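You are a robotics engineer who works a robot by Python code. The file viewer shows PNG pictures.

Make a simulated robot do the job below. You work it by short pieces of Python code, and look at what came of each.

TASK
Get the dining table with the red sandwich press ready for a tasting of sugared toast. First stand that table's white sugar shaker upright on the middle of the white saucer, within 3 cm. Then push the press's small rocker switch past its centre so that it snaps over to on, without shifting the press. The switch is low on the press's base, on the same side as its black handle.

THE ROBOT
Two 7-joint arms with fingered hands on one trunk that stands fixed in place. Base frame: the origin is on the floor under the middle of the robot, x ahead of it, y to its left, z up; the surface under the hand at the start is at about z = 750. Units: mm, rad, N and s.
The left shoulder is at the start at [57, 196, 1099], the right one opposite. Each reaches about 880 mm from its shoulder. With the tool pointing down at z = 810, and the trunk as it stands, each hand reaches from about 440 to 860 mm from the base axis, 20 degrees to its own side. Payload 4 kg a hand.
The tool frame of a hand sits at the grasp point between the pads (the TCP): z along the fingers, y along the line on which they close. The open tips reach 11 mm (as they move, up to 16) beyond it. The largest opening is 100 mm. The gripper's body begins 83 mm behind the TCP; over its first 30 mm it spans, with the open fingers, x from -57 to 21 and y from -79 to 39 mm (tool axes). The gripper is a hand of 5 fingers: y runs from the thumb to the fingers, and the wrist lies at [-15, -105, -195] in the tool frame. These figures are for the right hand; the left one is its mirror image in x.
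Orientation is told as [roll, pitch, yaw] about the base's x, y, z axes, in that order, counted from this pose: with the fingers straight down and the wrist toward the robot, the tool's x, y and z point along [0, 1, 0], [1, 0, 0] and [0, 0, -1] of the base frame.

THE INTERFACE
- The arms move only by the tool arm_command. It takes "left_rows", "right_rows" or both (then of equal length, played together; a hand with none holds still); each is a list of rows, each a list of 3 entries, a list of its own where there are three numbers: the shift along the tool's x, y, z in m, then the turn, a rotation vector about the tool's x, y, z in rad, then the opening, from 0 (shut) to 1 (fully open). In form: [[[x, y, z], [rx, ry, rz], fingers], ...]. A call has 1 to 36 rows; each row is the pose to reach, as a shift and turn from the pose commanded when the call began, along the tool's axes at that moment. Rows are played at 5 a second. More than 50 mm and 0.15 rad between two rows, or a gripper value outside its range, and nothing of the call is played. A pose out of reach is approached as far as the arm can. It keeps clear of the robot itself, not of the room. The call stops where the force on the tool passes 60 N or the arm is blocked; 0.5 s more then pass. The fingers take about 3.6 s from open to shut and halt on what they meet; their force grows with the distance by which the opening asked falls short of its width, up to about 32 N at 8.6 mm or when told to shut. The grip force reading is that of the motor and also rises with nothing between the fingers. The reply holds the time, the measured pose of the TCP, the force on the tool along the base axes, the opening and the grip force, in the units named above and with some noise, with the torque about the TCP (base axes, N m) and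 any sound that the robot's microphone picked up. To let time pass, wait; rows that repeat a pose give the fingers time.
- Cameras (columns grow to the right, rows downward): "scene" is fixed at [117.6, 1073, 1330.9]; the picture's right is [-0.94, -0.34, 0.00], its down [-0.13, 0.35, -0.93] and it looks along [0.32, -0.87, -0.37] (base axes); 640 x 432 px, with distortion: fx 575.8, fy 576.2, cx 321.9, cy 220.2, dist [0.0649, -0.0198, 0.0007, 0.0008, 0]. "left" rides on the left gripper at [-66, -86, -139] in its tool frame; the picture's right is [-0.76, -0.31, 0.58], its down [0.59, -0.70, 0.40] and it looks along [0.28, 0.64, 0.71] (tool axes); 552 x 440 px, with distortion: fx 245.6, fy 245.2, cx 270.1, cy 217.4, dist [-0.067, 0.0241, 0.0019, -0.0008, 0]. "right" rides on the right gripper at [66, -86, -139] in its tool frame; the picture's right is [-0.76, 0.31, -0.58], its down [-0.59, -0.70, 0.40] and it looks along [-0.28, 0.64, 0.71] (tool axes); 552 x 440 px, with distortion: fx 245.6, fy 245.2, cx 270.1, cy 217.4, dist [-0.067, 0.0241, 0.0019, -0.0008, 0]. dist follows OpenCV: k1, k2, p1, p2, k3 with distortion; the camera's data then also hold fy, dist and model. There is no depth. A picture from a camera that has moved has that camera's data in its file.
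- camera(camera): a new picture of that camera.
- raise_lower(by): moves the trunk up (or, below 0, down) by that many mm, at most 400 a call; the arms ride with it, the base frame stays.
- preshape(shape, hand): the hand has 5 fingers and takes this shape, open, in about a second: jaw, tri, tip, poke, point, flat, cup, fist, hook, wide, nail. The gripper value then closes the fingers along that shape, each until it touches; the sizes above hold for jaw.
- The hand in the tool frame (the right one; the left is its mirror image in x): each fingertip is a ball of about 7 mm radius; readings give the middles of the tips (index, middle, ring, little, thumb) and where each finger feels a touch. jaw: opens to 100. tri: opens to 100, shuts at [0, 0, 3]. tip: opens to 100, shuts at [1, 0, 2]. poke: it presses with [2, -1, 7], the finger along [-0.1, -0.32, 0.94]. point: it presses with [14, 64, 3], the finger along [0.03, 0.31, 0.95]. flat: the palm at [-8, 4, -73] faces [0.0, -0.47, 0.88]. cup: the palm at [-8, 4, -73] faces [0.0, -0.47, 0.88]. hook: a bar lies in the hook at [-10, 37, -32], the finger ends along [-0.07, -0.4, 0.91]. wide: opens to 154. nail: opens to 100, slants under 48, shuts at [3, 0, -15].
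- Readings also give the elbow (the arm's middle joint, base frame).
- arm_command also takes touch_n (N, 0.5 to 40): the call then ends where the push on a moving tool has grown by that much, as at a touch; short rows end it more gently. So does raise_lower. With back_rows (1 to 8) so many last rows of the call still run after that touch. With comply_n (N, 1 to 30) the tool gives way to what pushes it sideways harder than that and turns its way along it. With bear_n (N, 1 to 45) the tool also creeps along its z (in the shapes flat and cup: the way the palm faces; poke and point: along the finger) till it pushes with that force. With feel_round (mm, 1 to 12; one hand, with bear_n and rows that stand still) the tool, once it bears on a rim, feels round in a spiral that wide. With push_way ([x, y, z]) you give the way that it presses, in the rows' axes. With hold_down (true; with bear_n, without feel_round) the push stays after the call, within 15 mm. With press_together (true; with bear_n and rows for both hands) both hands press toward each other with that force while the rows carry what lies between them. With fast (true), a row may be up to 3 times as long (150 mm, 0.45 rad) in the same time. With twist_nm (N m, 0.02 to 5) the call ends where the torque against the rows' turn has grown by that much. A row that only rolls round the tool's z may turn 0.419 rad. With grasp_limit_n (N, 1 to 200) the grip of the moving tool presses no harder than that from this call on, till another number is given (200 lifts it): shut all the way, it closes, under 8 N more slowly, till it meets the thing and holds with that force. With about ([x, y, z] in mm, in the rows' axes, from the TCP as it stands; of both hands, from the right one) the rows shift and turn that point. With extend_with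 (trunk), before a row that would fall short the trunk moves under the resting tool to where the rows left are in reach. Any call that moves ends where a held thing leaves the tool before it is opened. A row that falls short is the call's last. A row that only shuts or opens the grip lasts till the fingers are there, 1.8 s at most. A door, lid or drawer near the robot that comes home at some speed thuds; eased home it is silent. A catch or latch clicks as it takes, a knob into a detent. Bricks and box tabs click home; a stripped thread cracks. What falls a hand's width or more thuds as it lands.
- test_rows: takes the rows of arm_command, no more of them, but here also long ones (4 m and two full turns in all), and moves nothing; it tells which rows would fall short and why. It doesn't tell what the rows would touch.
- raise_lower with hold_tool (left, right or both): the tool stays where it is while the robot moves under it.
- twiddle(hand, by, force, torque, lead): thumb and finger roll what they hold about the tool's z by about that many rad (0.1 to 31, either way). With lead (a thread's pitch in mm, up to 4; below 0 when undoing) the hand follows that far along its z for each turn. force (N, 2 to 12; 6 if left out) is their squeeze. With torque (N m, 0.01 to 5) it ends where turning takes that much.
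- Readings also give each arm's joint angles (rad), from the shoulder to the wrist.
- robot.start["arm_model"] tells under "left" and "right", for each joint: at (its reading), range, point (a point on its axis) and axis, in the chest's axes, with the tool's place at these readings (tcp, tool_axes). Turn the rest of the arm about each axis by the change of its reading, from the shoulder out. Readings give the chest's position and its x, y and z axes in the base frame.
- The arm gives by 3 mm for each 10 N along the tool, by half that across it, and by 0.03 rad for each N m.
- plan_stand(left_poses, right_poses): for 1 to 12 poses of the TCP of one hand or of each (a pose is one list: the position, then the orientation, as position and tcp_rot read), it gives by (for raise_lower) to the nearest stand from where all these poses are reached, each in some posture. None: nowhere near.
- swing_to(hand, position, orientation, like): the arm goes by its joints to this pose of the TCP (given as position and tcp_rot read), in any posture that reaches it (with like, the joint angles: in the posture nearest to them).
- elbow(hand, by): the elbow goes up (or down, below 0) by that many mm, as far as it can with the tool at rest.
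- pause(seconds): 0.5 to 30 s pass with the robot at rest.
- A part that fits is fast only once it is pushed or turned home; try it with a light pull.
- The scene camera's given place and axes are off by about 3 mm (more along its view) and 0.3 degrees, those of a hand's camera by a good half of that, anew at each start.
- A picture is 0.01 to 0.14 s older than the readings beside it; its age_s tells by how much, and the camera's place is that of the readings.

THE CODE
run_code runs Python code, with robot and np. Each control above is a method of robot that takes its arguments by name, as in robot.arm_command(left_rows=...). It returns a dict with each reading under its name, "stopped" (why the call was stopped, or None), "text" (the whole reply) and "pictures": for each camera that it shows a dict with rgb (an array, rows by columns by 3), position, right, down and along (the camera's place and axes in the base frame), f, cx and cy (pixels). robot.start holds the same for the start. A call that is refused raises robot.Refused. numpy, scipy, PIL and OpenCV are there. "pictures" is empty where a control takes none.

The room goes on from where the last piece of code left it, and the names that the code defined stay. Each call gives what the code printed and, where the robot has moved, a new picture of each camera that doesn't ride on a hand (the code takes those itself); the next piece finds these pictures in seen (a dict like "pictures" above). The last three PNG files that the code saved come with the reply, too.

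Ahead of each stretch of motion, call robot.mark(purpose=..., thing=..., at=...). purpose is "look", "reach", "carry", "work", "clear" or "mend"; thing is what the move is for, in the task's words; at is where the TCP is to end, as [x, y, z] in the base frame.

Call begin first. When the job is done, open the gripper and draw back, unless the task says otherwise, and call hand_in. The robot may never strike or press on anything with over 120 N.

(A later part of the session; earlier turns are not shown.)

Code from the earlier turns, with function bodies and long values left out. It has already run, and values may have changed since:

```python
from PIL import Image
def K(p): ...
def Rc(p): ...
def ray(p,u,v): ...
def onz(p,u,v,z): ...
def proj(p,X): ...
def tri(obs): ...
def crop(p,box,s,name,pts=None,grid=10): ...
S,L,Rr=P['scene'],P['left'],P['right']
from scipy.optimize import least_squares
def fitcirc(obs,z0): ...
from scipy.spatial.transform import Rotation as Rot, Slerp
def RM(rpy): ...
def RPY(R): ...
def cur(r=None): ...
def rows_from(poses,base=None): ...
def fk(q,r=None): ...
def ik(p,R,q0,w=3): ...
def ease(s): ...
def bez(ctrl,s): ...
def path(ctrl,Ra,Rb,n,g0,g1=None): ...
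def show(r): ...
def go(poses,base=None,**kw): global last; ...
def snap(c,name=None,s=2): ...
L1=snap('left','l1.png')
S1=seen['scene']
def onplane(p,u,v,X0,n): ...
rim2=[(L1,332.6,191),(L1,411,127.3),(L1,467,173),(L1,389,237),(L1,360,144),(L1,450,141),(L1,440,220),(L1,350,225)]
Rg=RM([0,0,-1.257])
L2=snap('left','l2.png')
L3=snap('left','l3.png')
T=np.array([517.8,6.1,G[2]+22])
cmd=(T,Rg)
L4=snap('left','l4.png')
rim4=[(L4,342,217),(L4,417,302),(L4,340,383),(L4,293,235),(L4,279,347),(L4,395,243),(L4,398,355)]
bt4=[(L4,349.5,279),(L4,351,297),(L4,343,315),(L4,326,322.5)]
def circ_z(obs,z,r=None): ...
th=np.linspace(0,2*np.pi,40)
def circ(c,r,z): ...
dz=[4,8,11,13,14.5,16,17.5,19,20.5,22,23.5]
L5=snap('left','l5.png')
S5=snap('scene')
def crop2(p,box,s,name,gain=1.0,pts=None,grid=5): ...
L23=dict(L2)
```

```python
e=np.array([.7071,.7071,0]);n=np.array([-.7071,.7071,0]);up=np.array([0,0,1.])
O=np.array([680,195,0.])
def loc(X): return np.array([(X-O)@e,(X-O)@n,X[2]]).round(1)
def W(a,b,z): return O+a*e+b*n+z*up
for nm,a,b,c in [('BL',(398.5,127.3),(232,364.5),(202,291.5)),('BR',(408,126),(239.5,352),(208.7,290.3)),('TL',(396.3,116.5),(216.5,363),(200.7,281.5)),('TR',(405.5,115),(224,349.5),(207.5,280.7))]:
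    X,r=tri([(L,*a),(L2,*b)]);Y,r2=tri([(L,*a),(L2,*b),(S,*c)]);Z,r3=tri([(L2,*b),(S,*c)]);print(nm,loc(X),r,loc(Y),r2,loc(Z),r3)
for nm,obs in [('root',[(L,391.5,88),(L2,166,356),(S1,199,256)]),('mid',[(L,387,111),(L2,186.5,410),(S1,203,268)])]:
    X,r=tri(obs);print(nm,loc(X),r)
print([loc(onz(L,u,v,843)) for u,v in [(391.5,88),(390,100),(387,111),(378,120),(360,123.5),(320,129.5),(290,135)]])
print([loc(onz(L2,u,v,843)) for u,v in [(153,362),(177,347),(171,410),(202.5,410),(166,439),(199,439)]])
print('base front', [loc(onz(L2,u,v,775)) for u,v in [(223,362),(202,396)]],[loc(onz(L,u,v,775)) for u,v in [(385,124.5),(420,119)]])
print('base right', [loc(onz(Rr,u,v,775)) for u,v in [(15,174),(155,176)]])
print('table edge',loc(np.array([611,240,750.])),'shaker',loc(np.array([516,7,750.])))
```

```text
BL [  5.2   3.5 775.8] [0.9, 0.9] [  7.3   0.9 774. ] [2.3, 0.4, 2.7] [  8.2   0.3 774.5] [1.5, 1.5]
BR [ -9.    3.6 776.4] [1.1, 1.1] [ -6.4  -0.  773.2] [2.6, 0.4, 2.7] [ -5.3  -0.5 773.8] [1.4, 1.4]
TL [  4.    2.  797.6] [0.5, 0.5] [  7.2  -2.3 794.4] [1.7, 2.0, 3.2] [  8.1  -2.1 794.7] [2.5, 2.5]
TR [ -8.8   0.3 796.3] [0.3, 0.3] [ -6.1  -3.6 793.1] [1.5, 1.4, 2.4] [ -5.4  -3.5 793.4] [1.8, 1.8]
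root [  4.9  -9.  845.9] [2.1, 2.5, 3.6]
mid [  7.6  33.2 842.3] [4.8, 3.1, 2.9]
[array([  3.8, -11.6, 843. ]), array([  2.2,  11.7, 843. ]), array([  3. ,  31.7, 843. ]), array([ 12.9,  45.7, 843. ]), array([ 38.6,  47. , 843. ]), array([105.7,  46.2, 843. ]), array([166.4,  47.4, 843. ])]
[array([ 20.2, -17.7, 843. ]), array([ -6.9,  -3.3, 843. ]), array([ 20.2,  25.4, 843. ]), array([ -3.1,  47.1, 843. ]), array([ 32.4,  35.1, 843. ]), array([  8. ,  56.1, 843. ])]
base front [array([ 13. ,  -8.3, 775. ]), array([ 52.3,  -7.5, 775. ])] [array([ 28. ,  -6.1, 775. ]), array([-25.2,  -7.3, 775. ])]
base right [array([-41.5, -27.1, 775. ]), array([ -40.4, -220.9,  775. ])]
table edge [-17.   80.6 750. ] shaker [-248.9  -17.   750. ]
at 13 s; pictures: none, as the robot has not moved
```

```python
p,_=cur(); cmd=(p,Rg)
E=np.array([522,70,925.])
robot.mark(purpose="clear",thing="white sugar shaker",at=list(E))
poses=[(p,Rg,0.78)]+path([p,p+[0,0,55],p+[0,0,88],E],Rg,Rg,8,0.78)
for x in poses: print(x[0])
go(poses,base=cmd)
cmd=(E,Rg)
L6=snap('left','l6.png')
robot.mark(purpose="reach",thing="rocker switch of the sandwich press",at=[640,235,790])
last=robot.preshape(shape="point",hand="left");show(last)
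L7=snap('left','l7.png')
```

```text
[517.1   4.1 840.9]
[517.103   4.139 854.283]
[517.141   4.652 871.568]
[517.302   6.823 889.438]
[517.713  12.337 905.037]
[518.473  22.559 916.43 ]
[519.58   37.447 922.934]
[520.866  54.752 925.211]
[522.  70. 925.]
time: 17.1
left_position: [522.7, 70.4, 924.3]
left_tcp_rot: [-0.001, 0.001, -1.258]
left_wrist_force: [0.3, 0.0, -0.2]
left_ft_torque: [-0.01, 0.0, 0.03]
left_finger_gap: 79.1
left_grip_force: 0.0
left_shape: tri
left_fingertips: [[-9.0, 46.2, 2.4], [9.3, 45.7, 3.9], [24.0, -16.9, -40.8], [33.5, -15.5, -48.6], [0.0, -47.3, 3.1]]
left_joint angles: [1.052, 0.534, -0.597, 1.843, 1.325, -1.62, -0.304]
left_elbow: [314.5, 357.2, 937.9]
left joints allow a turn about the tool's z of: [2.793, -3.491]
trunk travel left (down, up): [-298.0, 448.0]
chest position: [37.1, 0.0, 1101.4]
chest axes: [[0.9923, -0.0002, -0.1237], [0.0003, 1.0, 0.0001], [0.1237, -0.0001, 0.9923]]
time: 18.7
left_position: [522.4, 70.8, 924.3]
left_tcp_rot: [-0.001, 0.001, -1.256]
left_wrist_force: [-0.6, -0.5, -0.3]
left_ft_torque: [0.0, 0.01, -0.01]
left_finger_gap: 0.0
left_grip_force: 0.1
left_shape: point
left_fingertips: [[-14.0, 63.9, -4.9], [10.4, -17.3, -36.8], [22.5, -20.3, -47.2], [36.4, -18.2, -47.9], [-18.9, 32.1, -24.4]]
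left_joint angles: [1.054, 0.532, -0.597, 1.843, 1.325, -1.62, -0.304]
left_elbow: [314.5, 357.2, 937.9]
trunk travel left (down, up): [-298.0, 448.0]
chest position: [36.9, 0.2, 1101.4]
chest axes: [[0.9923, 0.0008, -0.1237], [-0.0008, 1.0, 0.0], [0.1237, 0.0001, 0.9923]]
at 19 s; pictures: scene, l6.png, l7.png
```

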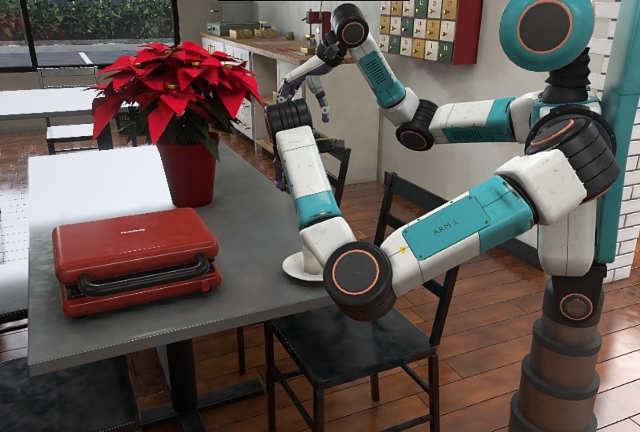

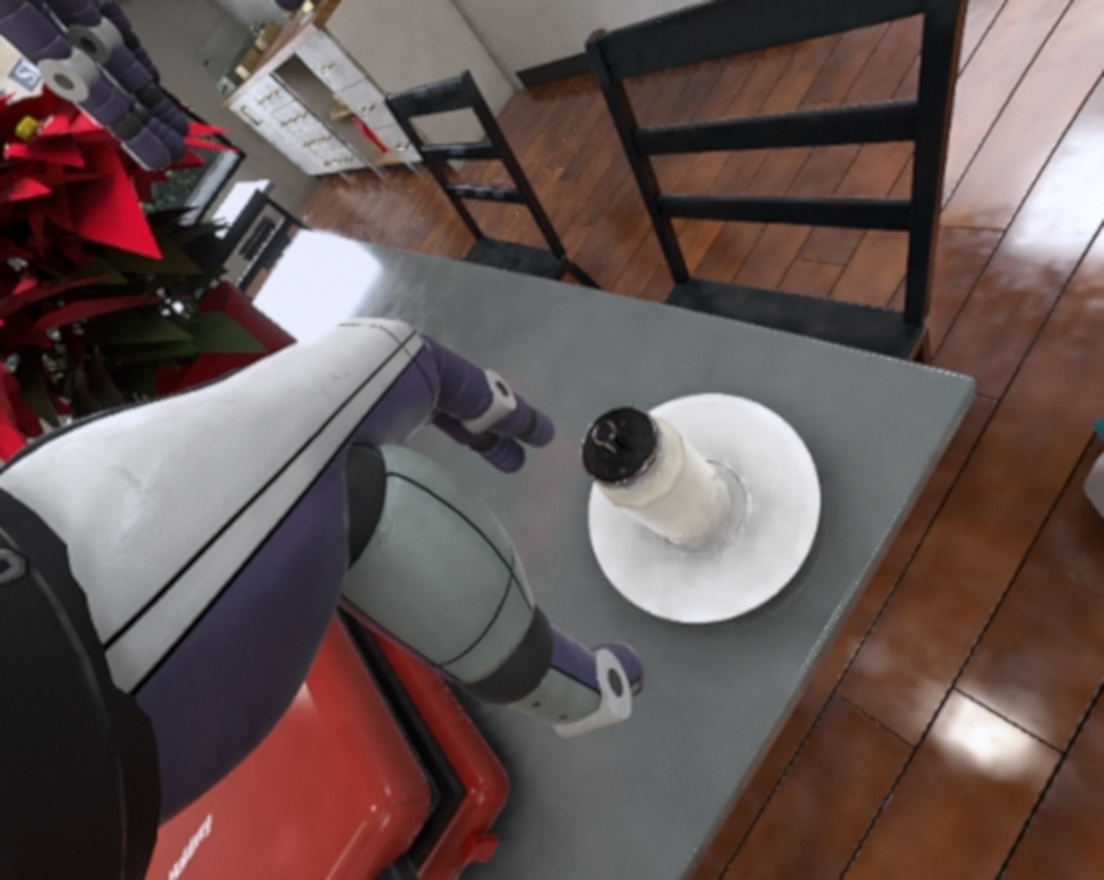

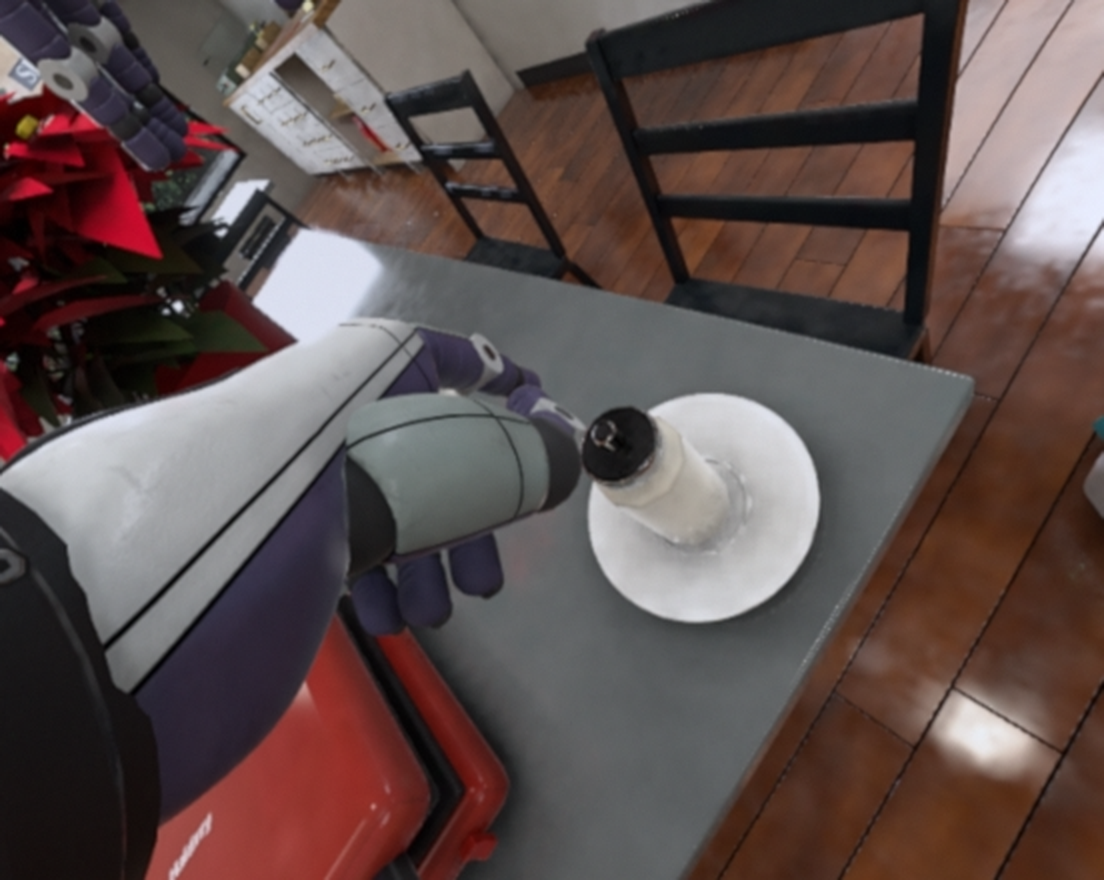

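```python
tipc=np.array([-14,63,-4.]); ft=np.array([-0.03,0.31,0.95]);ft/=np.linalg.norm(ft)
caps={'idx1':((-10,35,-68),(-12,51,-42),10),'idx2':((-12,51,-42),(-13,56,-25),9),
'mid1':((9,37,-66),(10,20,-40),10),'mid2':((10,20,-40),(10,-17,-37),8.5),
'ring1':((26,33,-70),(25,14,-45),10),'ring2':((25,14,-45),(22.5,-20,-47),8.5),
'lit1':((47,24,-82),(42,8,-55),10),'lit2':((42,8,-55),(36,-18,-48),8.5),
'th1':((-5,-33,-87),(-13,-13,-52),15),'th2':((-13,-13,-52),(-17,8,-23),11),'th3':((-17,8,-23),(-19,32,-24),9),
'p1':((-10,33,-70),(0,-35,-115),14),'p2':((45,22,-84),(30,-35,-115),14),'p3':((15,33,-70),(15,-25,-120),14),
'fl':((15,-55,-128),(15,-70,-148),46),'wr':((15,-105,-195),(15,-105,-195),62),'cam':((-66,-86,-139),(-62,-95,-150),28)}
SP=[];SR=[];SN=[]
for k,(a,b,r) in caps.items():
    for s in np.linspace(0,1,6): SP.append((1-s)*np.array(a)+s*np.array(b));SR.append(r);SN.append(k)
SP=np.array(SP);SR=np.array(SR)
hp=np.array([(4,b,844) for b in range(-10,26,4)]+[(26-22*np.cos(t),25+22*np.sin(t),843) for t in np.linspace(0,1.57,8)]+[(a,47,843) for a in range(26,200,5)])
B=np.array([e,n,up]).T
def boxd(X,lo_,hi_):
    q=np.maximum(np.array(lo_)-X,X-np.array(hi_));return np.linalg.norm(np.maximum(q,0),axis=1)+np.minimum(q.max(1),0)
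def clear(p,R,extra=None):
    X=SP@R.T+p;r=SR;names=SN
    if extra is not None:
        X=np.r_[X,extra[0]];r=np.r_[r,extra[1]];names=SN+['arm']*len(extra[1])
    Y=(X-O)@B
    d={'table':boxd(Y,(-370,-1200,720),(320,81,750))-r,'press':boxd(Y,(-41,-250,750),(260,-7,872))-r,
       'handle':np.linalg.norm(Y[:,None]-hp[None],axis=2).min(1)-12-r,
       'shaker':boxd(Y,(-276,-44,750),(-222,10,888))-r,'saucer':boxd(Y,(-325,-93,750),(-173,59,776))-r}
    return {k:(round(float(v.min()),1),names[v.argmin()]) for k,v in d.items()}
def ori(psi,tilt,roll):
    psi,tilt,roll=np.radians([psi,tilt,roll])
    h=-n*np.cos(psi)+e*np.sin(psi);f=h*np.cos(tilt)-up*np.sin(tilt);d=h*np.sin(tilt)+up*np.cos(tilt);x=np.cross(d,f)
    Rw=Rot.from_rotvec(f*roll).as_matrix()@np.array([x,d,f]).T
    dt=np.cross(ft,[1,0,0]);dt/=np.linalg.norm(dt);xt=np.cross(dt,ft)
    return Rw@np.array([xt,dt,ft])
qn=np.array(last['left_joint angles'])
for psi in (0,15,25,35):
  for tilt in (15,25,32):
    for roll in (0,30,45,60,80):
        R=ori(psi,tilt,roll);p=W(-1,4,779)-R@tipc
        c=clear(p,R)
        if min(v[0] for v in c.values())<3: continue
        q,er=ik(p,R,qn)
        print(psi,tilt,roll,c['table'],c['handle'],c['press'],'rot',round(Rot.from_matrix(R@Rg.T).magnitude(),2),q.round(2),round(er,1),fk(q)[2][3].round())
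```

```text
25 25 60 (8.6, 'th2') (3.2, 'ring1') (20.2, 'idx2') rot 1.03 [ 0.44  0.46 -0.05  1.45  1.46 -0.76 -1.97] 0.2 [182. 349. 817.]
35 15 80 (15.4, 'th2') (7.7, 'ring1') (19.6, 'idx2') rot 1.3 [ 0.67  0.94 -0.87  1.58  0.65  0.03 -0.96] 0.1 [188. 459. 919.]
35 25 60 (8.6, 'th2') (8.3, 'ring1') (18.5, 'idx2') rot 1.04 [ 0.58  0.89 -0.72  1.6   0.89 -0.13 -0.89] 0.1 [180. 450. 901.]
35 32 45 (6.3, 'th2') (6.2, 'ring1') (17.5, 'idx2') rot 0.93 [ 0.42  0.71 -0.4   1.65  0.88 -0.38 -0.82] 0.1 [161. 411. 851.]
at 19 s; pictures: none, as the robot has not moved
```

```python
res=[]
for psi in range(0,56,5):
  for tilt in range(0,46,5):
    for roll in range(20,131,5):
        R=ori(psi,tilt,roll);p=W(-1,4,779)-R@tipc
        c=clear(p,R);m=min(v[0] for v in c.values())
        res.append((psi,tilt,roll,m,c))
for psi in range(0,56,5):
    rr=sorted([r for r in res if r[0]==psi],key=lambda r:-r[3])[:3]
    for r in rr:
        R=ori(*r[:3]);p=W(-1,4,779)-R@tipc;q,er=ik(p,R,qn)
        print(r[:4],r[4]['table'],r[4]['handle'],r[4]['press'],r[4]['shaker'],r[4]['saucer'][0],'off',round(np.degrees(np.arccos(-(R@ft)@n))),'rot',round(Rot.from_matrix(R@Rg.T).magnitude(),2),q.round(2))
L67=dict(L7);L67['rgb']=((L6['rgb'].astype(float)+L7['rgb'])/2).astype(np.uint8)
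crop2(L67,(190,380,270,440),13,'a.png',1.7)
```

```text
(0, 0, 85, 5.7) (7.9, 'th1') (5.7, 'lit1') (24.2, 'idx2') (212.8, 'idx2') 161.7 off 0 rot 1.69 [ 1.14  0.62 -1.46  0.51  0.18  1.31 -0.46]
(0, 0, 90, 4.2) (12.9, 'th1') (4.2, 'lit1') (24.2, 'idx2') (212.7, 'idx2') 161.7 off 0 rot 1.74 [ 1.14  0.66 -1.45  0.6   0.15  1.25 -0.53]
(0, 5, 75, 3.6) (4.2, 'th1') (3.6, 'lit1') (24.0, 'idx2') (212.8, 'idx2') 162.0 off 5 rot 1.52 [ 1.15  0.62 -1.49  0.52  0.19  1.27 -0.27]
(5, 0, 85, 7.9) (7.9, 'th1') (8.7, 'lit1') (24.1, 'idx2') (209.8, 'idx1') 158.3 off 5 rot 1.66 [ 1.07  0.73 -1.37  0.77  0.18  1.1  -0.51]
(5, 0, 90, 6.9) (12.9, 'th1') (6.9, 'lit1') (24.1, 'idx2') (209.7, 'idx1') 158.2 off 5 rot 1.71 [ 1.08  0.76 -1.37  0.82  0.16  1.06 -0.57]
(5, 0, 95, 5.6) (16.2, 'th3') (5.6, 'lit1') (24.1, 'idx2') (209.7, 'idx1') 158.1 off 5 rot 1.76 [ 1.09  0.79 -1.38  0.88  0.13  1.01 -0.64]
(10, 0, 90, 9.3) (12.9, 'th1') (9.3, 'lit1') (23.8, 'idx2') (206.3, 'idx1') 154.4 off 10 rot 1.68 [ 1.02  0.83 -1.31  0.99  0.19  0.9  -0.63]
(10, 0, 85, 8.0) (8.0, 'th1') (11.2, 'lit1') (23.8, 'idx2') (206.3, 'idx1') 154.5 off 10 rot 1.64 [ 1.01  0.8  -1.3   0.94  0.22  0.93 -0.57]
(10, 0, 95, 7.5) (16.2, 'th3') (7.5, 'ring1') (23.8, 'idx2') (206.2, 'idx1') 154.2 off 10 rot 1.73 [ 1.03  0.85 -1.31  1.03  0.17  0.85 -0.69]
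(15, 0, 90, 11.4) (13.3, 'th1') (11.4, 'ring1') (23.4, 'idx2') (202.8, 'idx1') 148.0 off 15 rot 1.66 [ 0.95  0.87 -1.23  1.12  0.24  0.75 -0.7 ]
(15, 0, 95, 9.2) (16.2, 'th3') (9.2, 'ring1') (23.4, 'idx2') (202.7, 'idx1') 147.9 off 15 rot 1.71 [ 0.96  0.89 -1.24  1.16  0.22  0.71 -0.76]
(15, 5, 80, 9.1) (9.1, 'th2') (9.6, 'lit1') (23.3, 'idx2') (203.0, 'idx1') 148.5 off 16 rot 1.5 [ 0.98  0.88 -1.29  1.12  0.27  0.73 -0.51]
(20, 0, 90, 13.2) (13.9, 'th2') (13.2, 'ring1') (22.9, 'idx2') (199.4, 'idx1') 141.7 off 20 rot 1.64 [ 0.86  0.9  -1.15  1.24  0.31  0.62 -0.8 ]
(20, 0, 95, 11.1) (16.2, 'th3') (11.1, 'ring1') (22.9, 'idx2') (197.5, 'p3') 141.6 off 20 rot 1.69 [ 0.88  0.92 -1.16  1.28  0.29  0.57 -0.85]
(20, 5, 85, 9.7) (13.0, 'th2') (9.7, 'lit1') (22.8, 'idx2') (199.5, 'idx1') 142.2 off 21 rot 1.53 [ 0.92  0.92 -1.22  1.26  0.32  0.57 -0.66]
(25, 0, 90, 13.9) (13.9, 'th2') (15.0, 'ring1') (22.1, 'idx2') (193.4, 'p3') 135.5 off 25 rot 1.63 [ 0.76  0.91 -1.03  1.34  0.38  0.49 -0.91]
(25, 0, 95, 13.1) (16.2, 'th3') (13.1, 'ring1') (22.1, 'idx2') (191.1, 'p3') 135.4 off 25 rot 1.67 [ 0.78  0.92 -1.04  1.37  0.36  0.45 -0.97]
(25, 0, 100, 11.9) (18.2, 'p1') (11.9, 'ring1') (22.1, 'idx2') (188.1, 'p2') 133.9 off 25 rot 1.71 [ 0.79  0.94 -1.05  1.41  0.34  0.4  -1.02]
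(30, 0, 95, 15.4) (16.2, 'th3') (15.4, 'ring1') (21.2, 'idx2') (184.7, 'p3') 129.3 off 30 rot 1.65 [ 0.65  0.9  -0.89  1.46  0.42  0.32 -1.09]
(30, 0, 100, 14.1) (18.2, 'p1') (14.1, 'ring1') (21.2, 'idx2') (180.2, 'p2') 128.1 off 30 rot 1.69 [ 0.66  0.91 -0.89  1.49  0.4   0.27 -1.15]
(30, 0, 90, 13.9) (13.9, 'th2') (17.2, 'ring1') (21.3, 'idx2') (187.0, 'p3') 129.4 off 30 rot 1.61 [ 0.65  0.89 -0.89  1.43  0.44  0.36 -1.04]
(35, 0, 100, 16.6) (18.2, 'p1') (16.6, 'ring1') (20.2, 'idx2') (172.4, 'p2') 122.6 off 35 rot 1.68 [ 0.52  0.85 -0.7   1.56  0.41  0.14 -1.25]
(35, 0, 115, 16.4) (19.6, 'idx1') (16.4, 'ring1') (20.1, 'idx2') (157.6, 'p2') 112.9 off 35 rot 1.81 [ 0.54  0.87 -0.7   1.64  0.28 -0.01 -1.35]
(35, 0, 95, 16.2) (16.2, 'th3') (17.7, 'ring1') (20.2, 'idx2') (177.3, 'p2') 123.4 off 35 rot 1.64 [ 0.52  0.84 -0.7   1.53  0.44  0.19 -1.21]
(40, 0, 115, 19.0) (19.6, 'idx1') (19.0, 'mid2') (19.0, 'idx2') (150.4, 'p2') 107.5 off 40 rot 1.79 [ 0.44  0.78 -0.56  1.7   0.16 -0.13 -1.33]
(40, 0, 105, 18.5) (18.9, 'p1') (18.5, 'ring1') (19.0, 'idx2') (159.9, 'p2') 114.6 off 40 rot 1.71 [ 0.41  0.76 -0.52  1.65  0.28 -0.03 -1.32]
(40, 0, 110, 18.5) (19.5, 'p1') (18.5, 'ring1') (19.0, 'idx2') (155.1, 'p2') 111.5 off 40 rot 1.75 [ 0.42  0.77 -0.54  1.68  0.22 -0.08 -1.33]
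(45, 0, 100, 17.7) (18.2, 'p1') (21.6, 'ring1') (17.7, 'idx2') (157.2, 'p2') 109.3 off 45 rot 1.66 [ 0.32  0.63 -0.38  1.68  0.22 -0.09 -1.31]
(45, 0, 105, 17.7) (18.9, 'p1') (21.1, 'ring1') (17.7, 'idx2') (152.6, 'p2') 107.5 off 45 rot 1.69 [ 0.33  0.65 -0.4   1.7   0.15 -0.14 -1.3 ]
(45, 0, 110, 17.7) (19.5, 'p1') (21.2, 'ring1') (17.7, 'idx2') (148.0, 'p2') 105.6 off 45 rot 1.73 [ 0.35  0.67 -0.43  1.72  0.08 -0.19 -1.28]
(50, 0, 100, 16.3) (18.2, 'p1') (24.2, 'ring1') (16.3, 'idx2') (150.0, 'p2') 96.9 off 50 rot 1.65 [ 0.27  0.51 -0.29  1.72  0.07 -0.18 -1.28]
(50, 0, 105, 16.3) (18.9, 'p1') (23.7, 'ring1') (16.3, 'idx2') (145.6, 'p2') 95.4 off 50 rot 1.69 [ 0.29  0.54 -0.32  1.74 -0.01 -0.23 -1.25]
(50, 0, 110, 16.3) (19.5, 'p1') (23.6, 'ring1') (16.3, 'idx2') (141.3, 'p2') 93.6 off 50 rot 1.72 [ 0.31  0.59 -0.38  1.76 -0.1  -0.28 -1.19]
(55, 0, 95, 14.8) (16.2, 'th3') (27.7, 'ring1') (14.8, 'idx2') (147.3, 'p2') 84.5 off 55 rot 1.63 [ 0.22  0.37 -0.18  1.73 -0.01 -0.19 -1.28]
(55, 0, 100, 14.8) (18.2, 'p1') (26.7, 'ring1') (14.8, 'idx2') (143.2, 'p2') 83.4 off 55 rot 1.65 [ 0.24  0.41 -0.23  1.75 -0.1  -0.25 -1.22]
(55, 5, 90, 14.8) (16.6, 'th3') (23.6, 'ring1') (14.8, 'idx2') (152.1, 'fl') 89.2 off 55 rot 1.52 [ 0.24  0.41 -0.21  1.75  0.01 -0.27 -1.13]
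at 19 s; pictures: a.png
```

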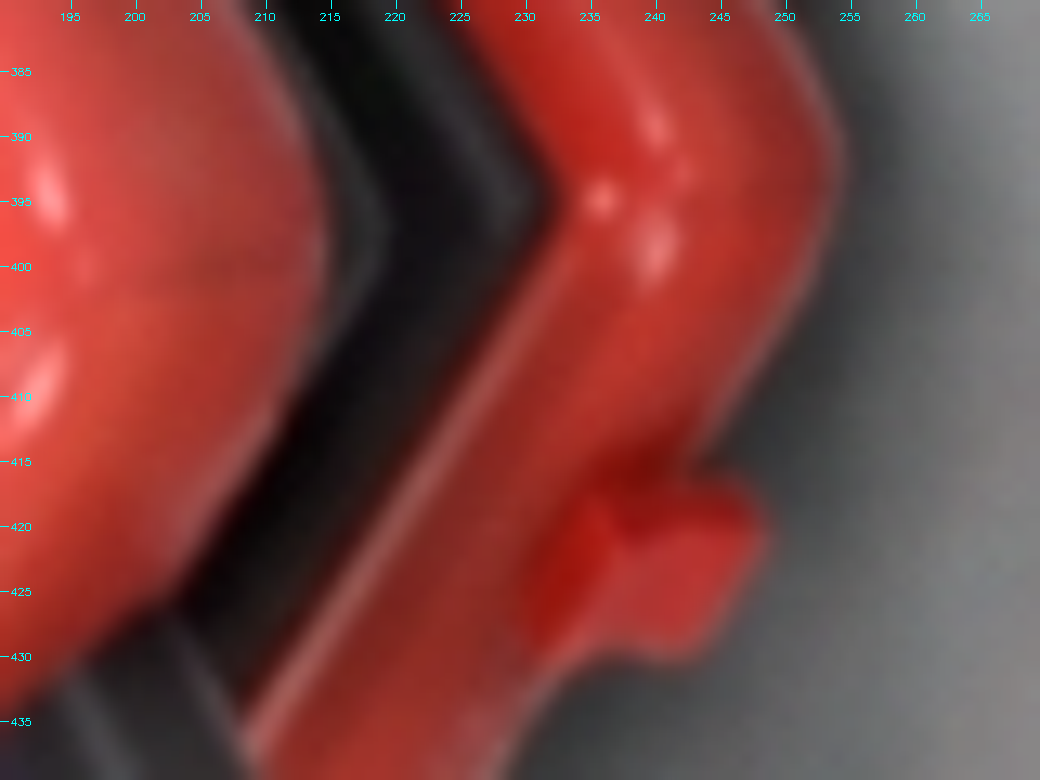

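```python
sw={'BL':[(L,398.5,127.3),(L2,232,364.5),(L67,242.7,430.7),(S,202,291.5)],
'BR':[(L,408,126),(L2,239.5,352),(L67,249,420.5),(S,208.7,290.3)],
'TL':[(L,396.3,116.8),(L2,216.5,363),(L67,231.3,431.3),(S,200.7,281.8)],
'TR':[(L,405.8,115.3),(L2,224.3,350),(L67,237.7,420.7),(S,207.5,280.9)],
'plate':[(L,421,100.7),(L67,232.5,395.5),(S,214.7,271.7)]}
for k,o in sw.items():
    X,r=tri(o[:-1]);Y,r2=tri(o);print(k,loc(X),r,loc(Y),r2)
print('corner',tri([(L2,541.5,47),(L4,529,214),(L5,535,207),(L6,486.5,189)]))
for p in (L,L1,L2,L6,L7): print(p['position'])
pc,Rcur=cur();print(Rcur.T@(L7['position']-pc))
def tile(items,name,s=10,w=36):
    ims=[]
    for p,u,v in items:
        x0=int(u-w/2);y0=int(v-w/2);crop2(p,(x0,y0,x0+w,y0+w),s,'/tmp/t.png',1.4,pts=[(u,v)],grid=10);ims.append(np.array(Image.open('/tmp/t.png')))
    while len(ims)%3: ims.append(ims[0]*0)
    Image.fromarray(np.vstack([np.hstack(ims[i:i+3]) for i in range(0,len(ims),3)])).save(name)
def tp(p,pos,rpy,t): return (p,*proj(p,np.array(pos)+RM(rpy)@np.array(t))[0])
tile([tp(L1,[587.9,141,906.8],[.003,-.002,-1.154],t) for t in ([-8,55.5,0.3],[8.6,57,3.9],[-0.4,-57.6,2.6])]+
     [tp(L6,[522.6,70.6,924.3],[-.001,.001,-1.257],t) for t in ([-8.5,46.2,2.4],[9,45.7,3.9],[0,-47.3,3.1])]+
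     [tp(S,[475.5,401.9,975.5],[0,0,0],t) for t in ([-6,55.5,0],[43.5,53.5,-21],[-0.4,-57.6,2.6])],'a.png')
```

```text
BL [  5.1   3.9 776.7] [1.2, 0.6, 0.7] [  7.3   1.8 774.6] [2.3, 0.5, 0.7, 2.7]
BR [ -8.9   3.5 776.5] [1.3, 0.8, 0.5] [ -6.5   1.  773.9] [2.5, 0.3, 0.8, 2.8]
TL [  4.6   0.9 796. ] [0.3, 0.4, 0.2] [  7.1  -1.5 794. ] [1.6, 1.2, 1.3, 3.4]
TR [ -8.9   0.2 795.4] [0.3, 0.5, 0.4] [ -6.4  -2.4 793. ] [1.7, 0.8, 1.3, 3.0]
plate [-28.4 -16.9 804.6] [1.2, 1.2] [-25.9 -19.9 801.9] [2.7, 0.7, 2.3]
corner (array([346.196, -19.735, 747.142]), [1.4, 1.3, 0.9, 0.4])
[ 390.7  337.  1117. ]
[ 493.   193.2 1044.6]
[499.1 203.6 973.3]
[ 433.2  133.6 1065.2]
[ 432.8  133.8 1065.2]
[ -65.832  -87.787 -140.747]
at 19 s; pictures: t.png, a.png
```

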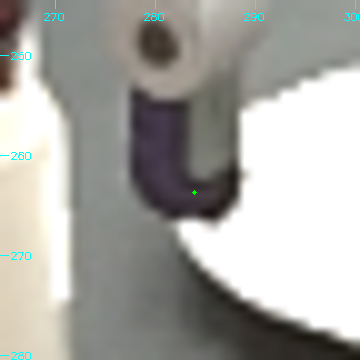

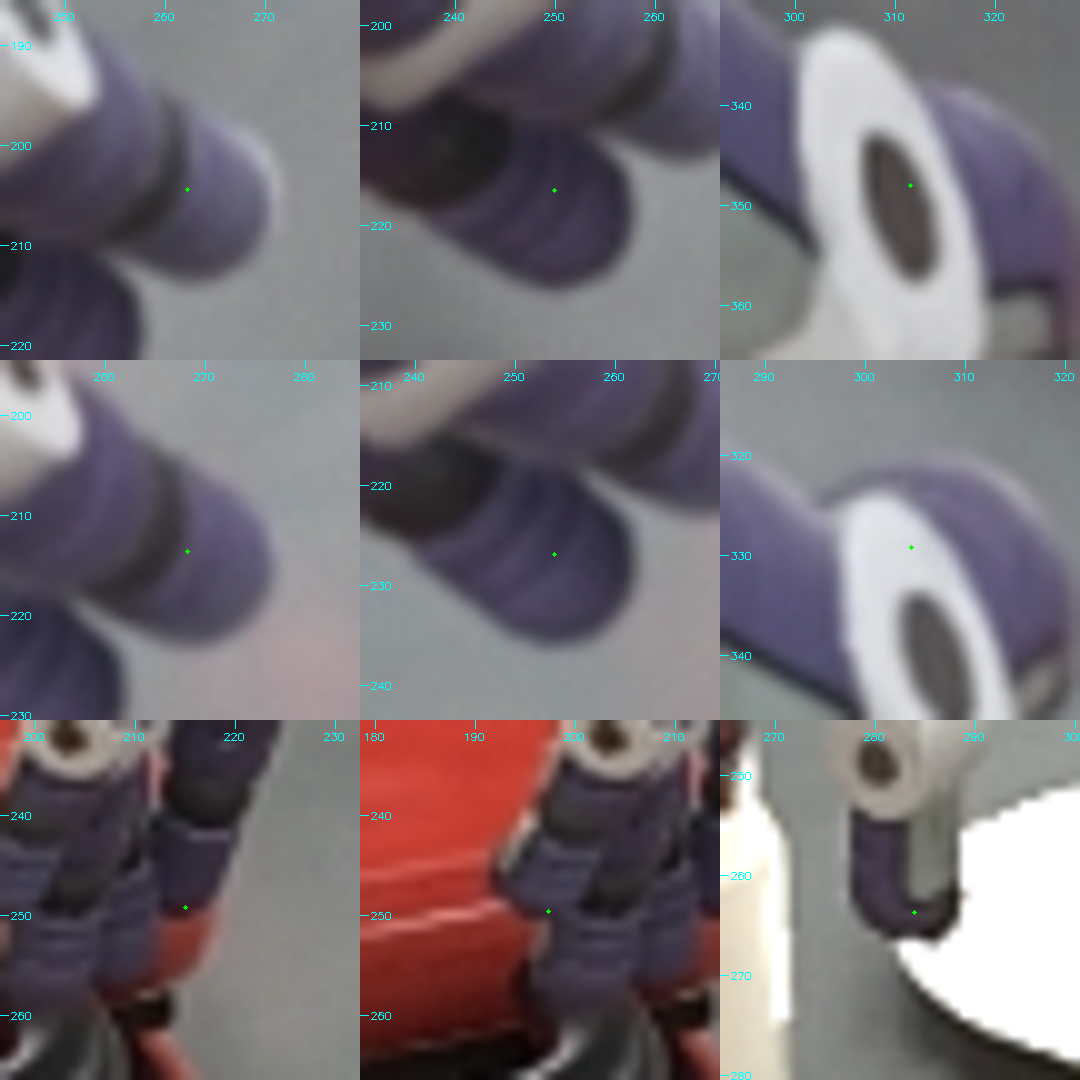

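```python
Rp=ori(33,2,92)
print(RPY(Rp),clear(W(-2,5,780)-Rp@tipc,Rp))
t0=cmd[0]+Rg@tipc;print(loc(t0))
ctrl=[t0,W(-175,80,935),W(-35,125,825),W(-4,42,800)]
N=17
pp=[(t-R@tipc,R,g) for t,R,g in path(ctrl,Rg,Rp,N,1.0)]
q=np.array(last['left_joint angles']);prev=cmd
for p,R,g in pp:
    q,er=ik(p,R,q);J=fk(q)[2]
    ex=np.array([J[3]*(1-s)+J[5]*s for s in np.linspace(0,1,8)])
    c=clear(p,R,(ex,np.full(8,62.)))
    print(p.round(),round(np.linalg.norm(p-prev[0])),round(Rot.from_matrix(R@prev[1].T).magnitude(),3),{k:v[0] for k,v in c.items()},q.round(2));prev=(p,R)
print(robot.test_rows(left_rows=rows_from(pp,cmd))['text'])
```

```text
[ 1.577  0.035 -1.466] {'table': (17.0, 'th3'), 'press': (21.6, 'idx2'), 'handle': (16.0, 'ring1'), 'shaker': (181.9, 'p3'), 'saucer': (125.1, 'p1')}
[-241.2  -26.4  929. ]
[520.  83. 926.] 13 0.055 {'table': 186.8, 'press': 150.6, 'handle': 185.8, 'shaker': 52.0, 'saucer': 160.8} [ 1.03  0.57 -0.58  1.89  1.31 -1.6  -0.33]
[518.  99. 926.] 16 0.069 {'table': 185.3, 'press': 151.1, 'handle': 182.9, 'shaker': 52.3, 'saucer': 159.3} [ 1.    0.62 -0.56  1.94  1.29 -1.58 -0.37]
[518. 118. 924.] 19 0.082 {'table': 182.1, 'press': 151.8, 'handle': 178.7, 'shaker': 51.3, 'saucer': 156.2} [ 0.96  0.68 -0.53  2.    1.27 -1.54 -0.43]
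[519. 139. 920.] 21 0.093 {'table': 176.6, 'press': 151.2, 'handle': 173.5, 'shaker': 55.0, 'saucer': 151.9} [ 0.9   0.74 -0.5   2.06  1.25 -1.48 -0.5 ]
[521. 161. 915.] 23 0.101 {'table': 169.2, 'press': 147.7, 'handle': 167.0, 'shaker': 64.4, 'saucer': 146.3} [ 0.83  0.81 -0.45  2.1   1.22 -1.4  -0.58]
[526. 184. 907.] 25 0.108 {'table': 160.7, 'press': 144.2, 'handle': 159.5, 'shaker': 78.6, 'saucer': 139.0} [ 0.73  0.88 -0.4   2.13  1.19 -1.3  -0.68]
[533. 207. 898.] 25 0.113 {'table': 149.8, 'press': 132.7, 'handle': 144.7, 'shaker': 95.9, 'saucer': 131.4} [ 0.62  0.94 -0.35  2.15  1.16 -1.17 -0.79]
[542. 228. 887.] 25 0.116 {'table': 137.4, 'press': 122.4, 'handle': 129.2, 'shaker': 114.9, 'saucer': 125.4} [ 0.5   0.98 -0.29  2.15  1.13 -1.02 -0.91]
[552. 247. 876.] 25 0.117 {'table': 124.4, 'press': 114.2, 'handle': 114.6, 'shaker': 134.2, 'saucer': 122.6} [ 0.39  1.01 -0.25  2.12  1.11 -0.86 -1.04]
[564. 263. 864.] 23 0.116 {'table': 110.8, 'press': 108.3, 'handle': 97.2, 'shaker': 151.5, 'saucer': 122.9} [ 0.31  1.02 -0.23  2.08  1.1  -0.7  -1.17]
[577. 276. 853.] 21 0.113 {'table': 97.1, 'press': 103.1, 'handle': 81.2, 'shaker': 165.4, 'saucer': 125.8} [ 0.26  1.02 -0.24  2.02  1.12 -0.55 -1.32]
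[590. 284. 843.] 19 0.108 {'table': 83.3, 'press': 97.5, 'handle': 67.3, 'shaker': 176.5, 'saucer': 129.6} [ 0.25  1.02 -0.28  1.96  1.17 -0.4  -1.48]
[603. 289. 834.] 17 0.101 {'table': 70.4, 'press': 91.2, 'handle': 55.8, 'shaker': 184.7, 'saucer': 131.8} [ 0.28  1.03 -0.37  1.88  1.31 -0.24 -1.7 ]
[616. 291. 827.] 14 0.093 {'table': 58.4, 'press': 83.9, 'handle': 46.5, 'shaker': 190.4, 'saucer': 134.2} [ 0.25  0.92 -0.3   1.81  1.58 -0.25 -2.14]
[627. 290. 822.] 13 0.082 {'table': 48.3, 'press': 75.4, 'handle': 39.6, 'shaker': 193.9, 'saucer': 134.9} [ 0.23  0.77 -0.19  1.74  1.73 -0.34 -2.47]
[637. 288. 818.] 11 0.069 {'table': 41.1, 'press': 66.6, 'handle': 35.0, 'shaker': 195.4, 'saucer': 134.0} [ 0.24  0.66 -0.12  1.68  1.81 -0.41 -2.69]
[645. 284. 816.] 9 0.055 {'table': 37.0, 'press': 58.6, 'handle': 32.4, 'shaker': 194.3, 'saucer': 133.4} [ 0.25  0.58 -0.08  1.63  1.86 -0.46 -2.84]
every row is in reach
left fingertips at the last pose, as now bent (base frame): [[648.0, 221.0, 799.0], [607.0, 297.0, 825.0], [597.0, 300.0, 838.0], [595.0, 296.0, 851.0], [625.0, 251.0, 795.0]]
at 19 s; pictures: scene
```

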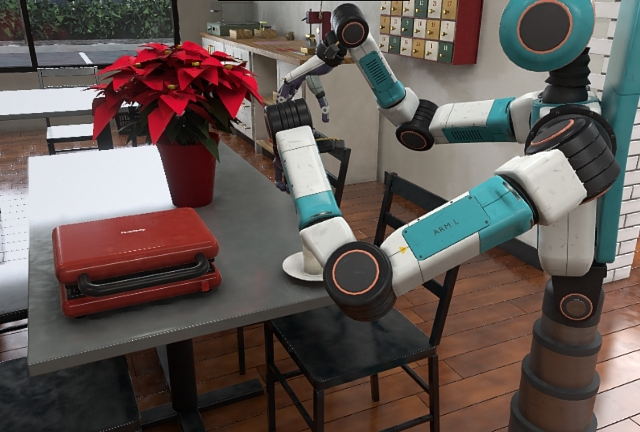

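```python
def mk(Rp,bulge,ctrl,N=17):
    out=[]
    for i,(t,R,g) in enumerate(path(ctrl,Rg,Rp,N,1.0)):
        s=ease((i+1)/N);R=Rot.from_rotvec(up*np.radians(bulge)*4*s*(1-s)).as_matrix()@R
        out.append((t-R@tipc,R,g))
    return out
for o in [(33,2,92),(36,5,87),(38,8,84)]:
  Rp=ori(*o);print(o,clear(W(-2,5,780)-Rp@tipc,Rp))
  for bulge in (0,10,18):
    pp=mk(Rp,bulge,ctrl)+[(W(-2,b,780)-Rp@tipc,Rp,1) for b in (20,5)]
    q=np.array(last['left_joint angles']);Q=[]
    for p,R,g in pp: q,er=ik(p,R,q);Q.append(q)
    Q=np.array(Q);print(bulge,Q[-1].round(2),np.abs(np.diff(Q,axis=0)).max().round(2),robot.test_rows(left_rows=rows_from(pp,cmd))['text'].split('\n')[0])
```

```text
(33, 2, 92) {'table': (17.0, 'th3'), 'press': (21.6, 'idx2'), 'handle': (16.0, 'ring1'), 'shaker': (181.9, 'p3'), 'saucer': (125.1, 'p1')}
0 [ 0.34  0.49 -0.13  1.51  1.84 -0.47 -2.92] 0.43 every row is in reach
10 [ 0.57  0.88 -0.77  1.51  0.39  0.22 -1.06] 0.16 every row is in reach
18 [ 0.51  0.83 -0.65  1.51  0.03  0.21 -0.75] 0.17 every row is in reach
(36, 5, 87) {'table': (15.6, 'th2'), 'press': (20.9, 'idx2'), 'handle': (16.0, 'ring1'), 'shaker': (179.3, 'p1'), 'saucer': (122.2, 'p1')}
0 [ 0.61  0.91 -0.85  1.56  0.97  0.19 -1.49] 0.17 every row is in reach
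10 [ 0.51  0.84 -0.67  1.56  0.39  0.13 -1.  ] 0.15 every row is in reach
18 [ 0.47  0.81 -0.61  1.56  0.03  0.12 -0.67] 0.16 every row is in reach
(38, 8, 84) {'table': (15.1, 'th2'), 'press': (20.4, 'idx2'), 'handle': (15.0, 'ring1'), 'shaker': (177.0, 'p1'), 'saucer': (120.6, 'p1')}
0 [ 0.51  0.85 -0.68  1.6   0.95  0.06 -1.48] 0.15 every row is in reach
10 [ 0.48  0.82 -0.62  1.6   0.39  0.04 -0.96] 0.14 every row is in reach
18 [ 0.47  0.81 -0.6   1.6   0.06  0.04 -0.63] 0.15 every row is in reach
at 19 s; pictures: scene
```

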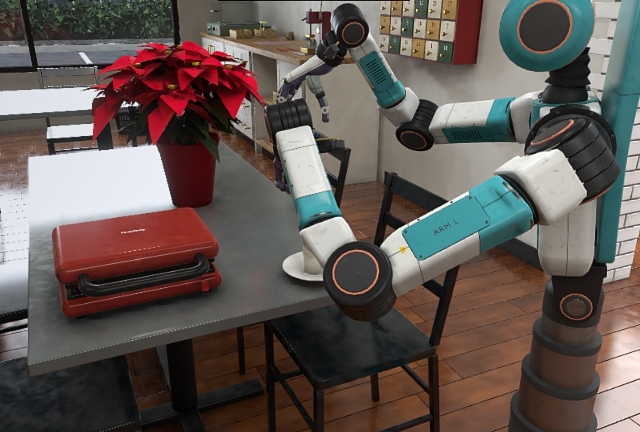

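```python
Rp=ori(33,3,90)
ctrl=[t0,W(-175,65,935),W(-35,110,825),W(-4,42,800)]
pp=mk(Rp,10,ctrl)
q=np.array(last['left_joint angles']);prev=cmd;mins=[]
for p,R,g in pp:
    q,er=ik(p,R,q);J=fk(q)[2]
    ex=np.array([J[3]*(1-s)+J[5]*s for s in np.linspace(0,1,8)])
    c=clear(p,R,(ex,np.full(8,62.)));mins.append(min(v[0] for v in c.values()))
    assert Rot.from_matrix(R@prev[1].T).magnitude()<0.149;prev=(p,R)
print(mins);assert min(mins)>25
robot.mark(purpose="reach",thing="rocker switch of the sandwich press",at=list(map(float,W(-2,12,780)-Rp@tipc)))
go(pp,base=cmd)
cmd=pp[-1][:2];print(cmd[0],RPY(Rp))
L8=snap('left','l8.png');S8=snap('scene')
pc,Rcur=cur();tw=[pc+Rcur@np.array(t) for t in last['left_fingertips']];print([loc(t) for t in tw])
crop2(S8,(160,230,300,350),8,'c.png',1.4,pts=proj(S8,tw),grid=10)
```

```text
[51.9, 52.3, 50.6, 52.3, 59.2, 71.3, 87.3, 105.7, 105.0, 92.8, 76.4, 62.4, 51.3, 43.2, 37.6, 34.0, 32.0]
time: 22.6
left_position: [646.0, 285.8, 814.6]
left_tcp_rot: [1.546, 0.01, -1.466]
left_wrist_force: [0.0, 0.9, -1.4]
left_ft_torque: [0.02, 0.01, 0.01]
left_finger_gap: 92.9
left_grip_force: 0.0
left_shape: point
left_fingertips: [[-13.5, 62.1, -4.0], [10.4, -19.9, -45.4], [22.8, -20.4, -49.9], [34.1, -18.9, -53.8], [-17.8, 29.8, -24.8]]
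left_joint angles: [0.501, 1.002, -0.73, 1.632, 0.508, 0.222, -1.07]
left_elbow: [151.8, 472.5, 918.0]
left joints allow a turn about the tool's z of: [4.014, -4.363]
trunk travel left (down, up): [-298.0, 448.0]
chest position: [38.1, -0.1, 1100.5]
chest axes: [[0.9922, 0.0009, -0.1247], [-0.0009, 1.0, 0.0001], [0.1247, 0.0, 0.9922]]
[645.096 284.874 814.347] [ 1.55   0.007 -1.465]
[array([ -2.2,  42.8, 800.6]), array([ 17.5, 132. , 826.3]), array([ 14.5, 134.9, 838.8]), array([ 10.7, 136. , 850.2]), array([  1.9,  81.1, 797.1])]
at 23 s; pictures: scene, l8.png, c.png
```

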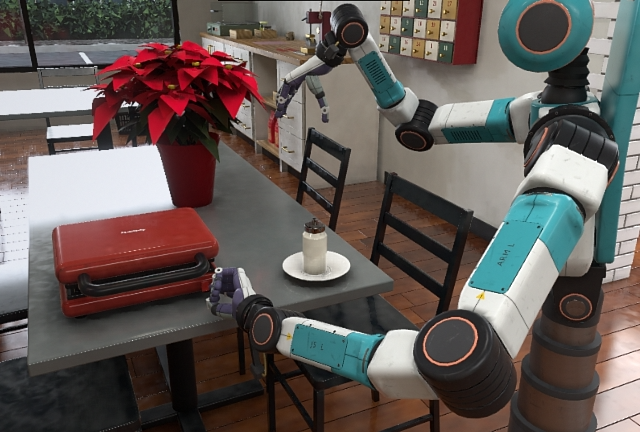

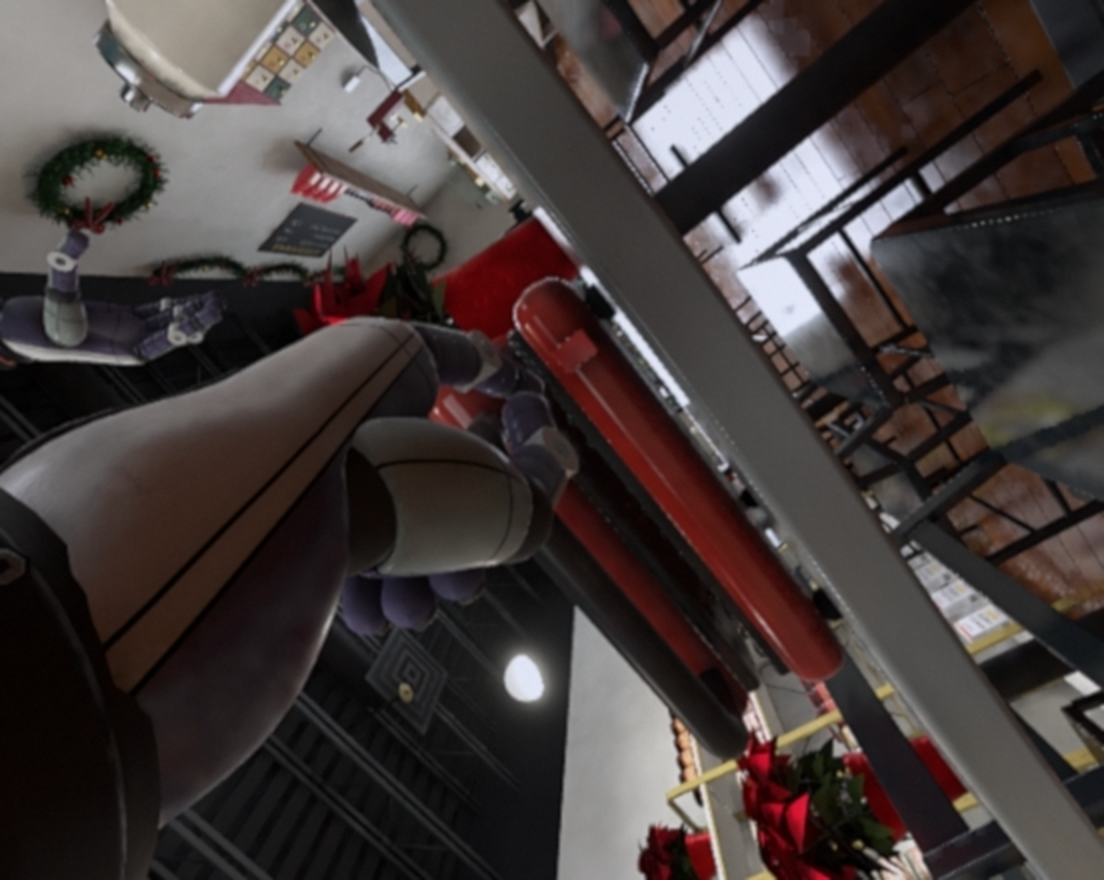

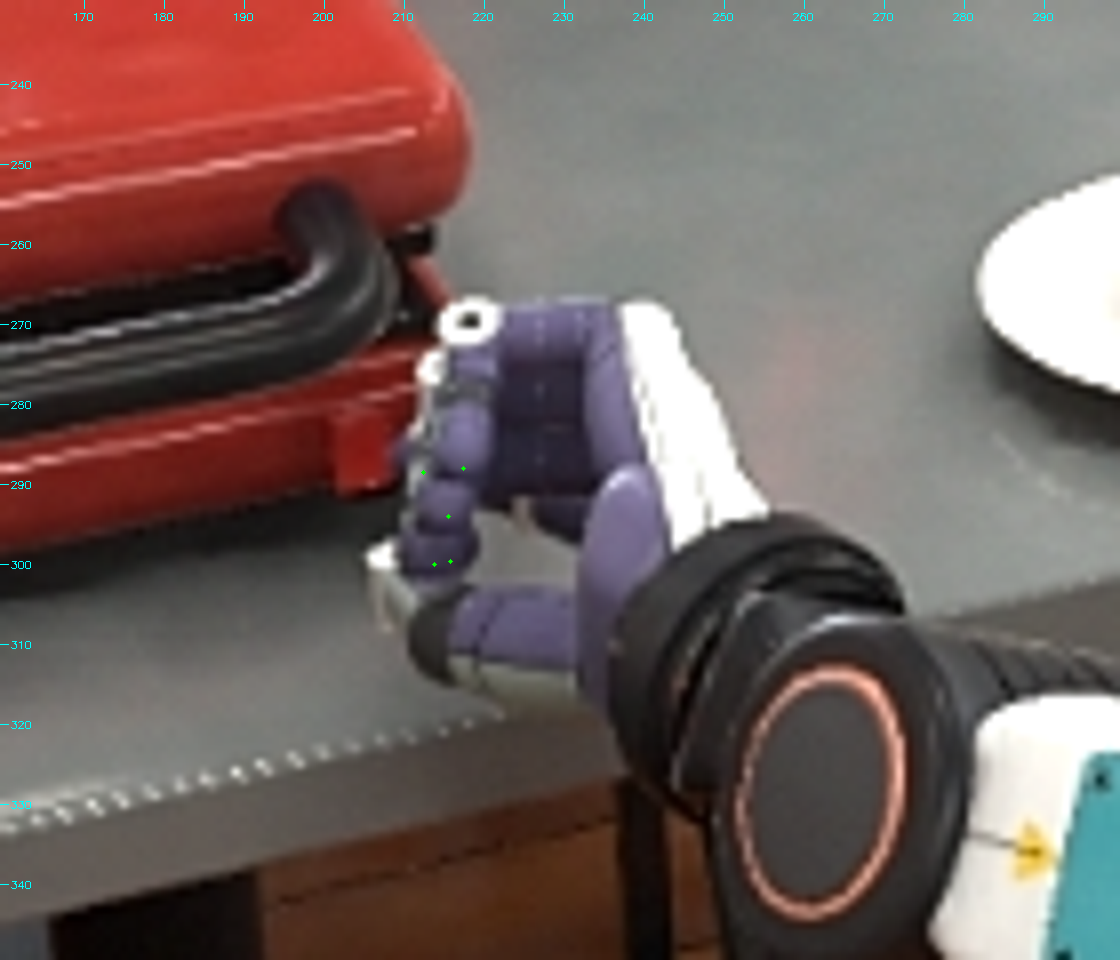

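```python
def avg(c,k=6):
    ps=[snap(c) for _ in range(k)];p=dict(ps[0]);p['rgb']=np.mean([x['rgb'] for x in ps],0).round().astype(np.uint8)
    for key in ('position','right','down','along'): p[key]=np.mean([x[key] for x in ps],0)
    return p
L8=avg('left');S8=avg('scene')
SW=[W(5.1,3.9,776.7),W(-8.9,3.5,776.5),W(4.6,.9,796),W(-8.9,.2,795.4)]
print(proj(L8,SW+[tw[0]]),loc(L8['position']),Rcur.T@(L8['position']-pc))
crop2(L8,(245,145,315,215),14,'a.png',2.2,pts=proj(L8,SW+[tw[0]]))
crop2(S8,(185,265,225,305),22,'b.png',1.7)
```

```text
[[290.321 177.488]
 [281.498 165.993]
 [274.94  188.712]
 [266.944 177.745]
 [261.256 194.381]] [-14.9 243.9 752.5] [ -66.43   -85.671 -139.141]
at 23 s; pictures: a.png, b.png
```

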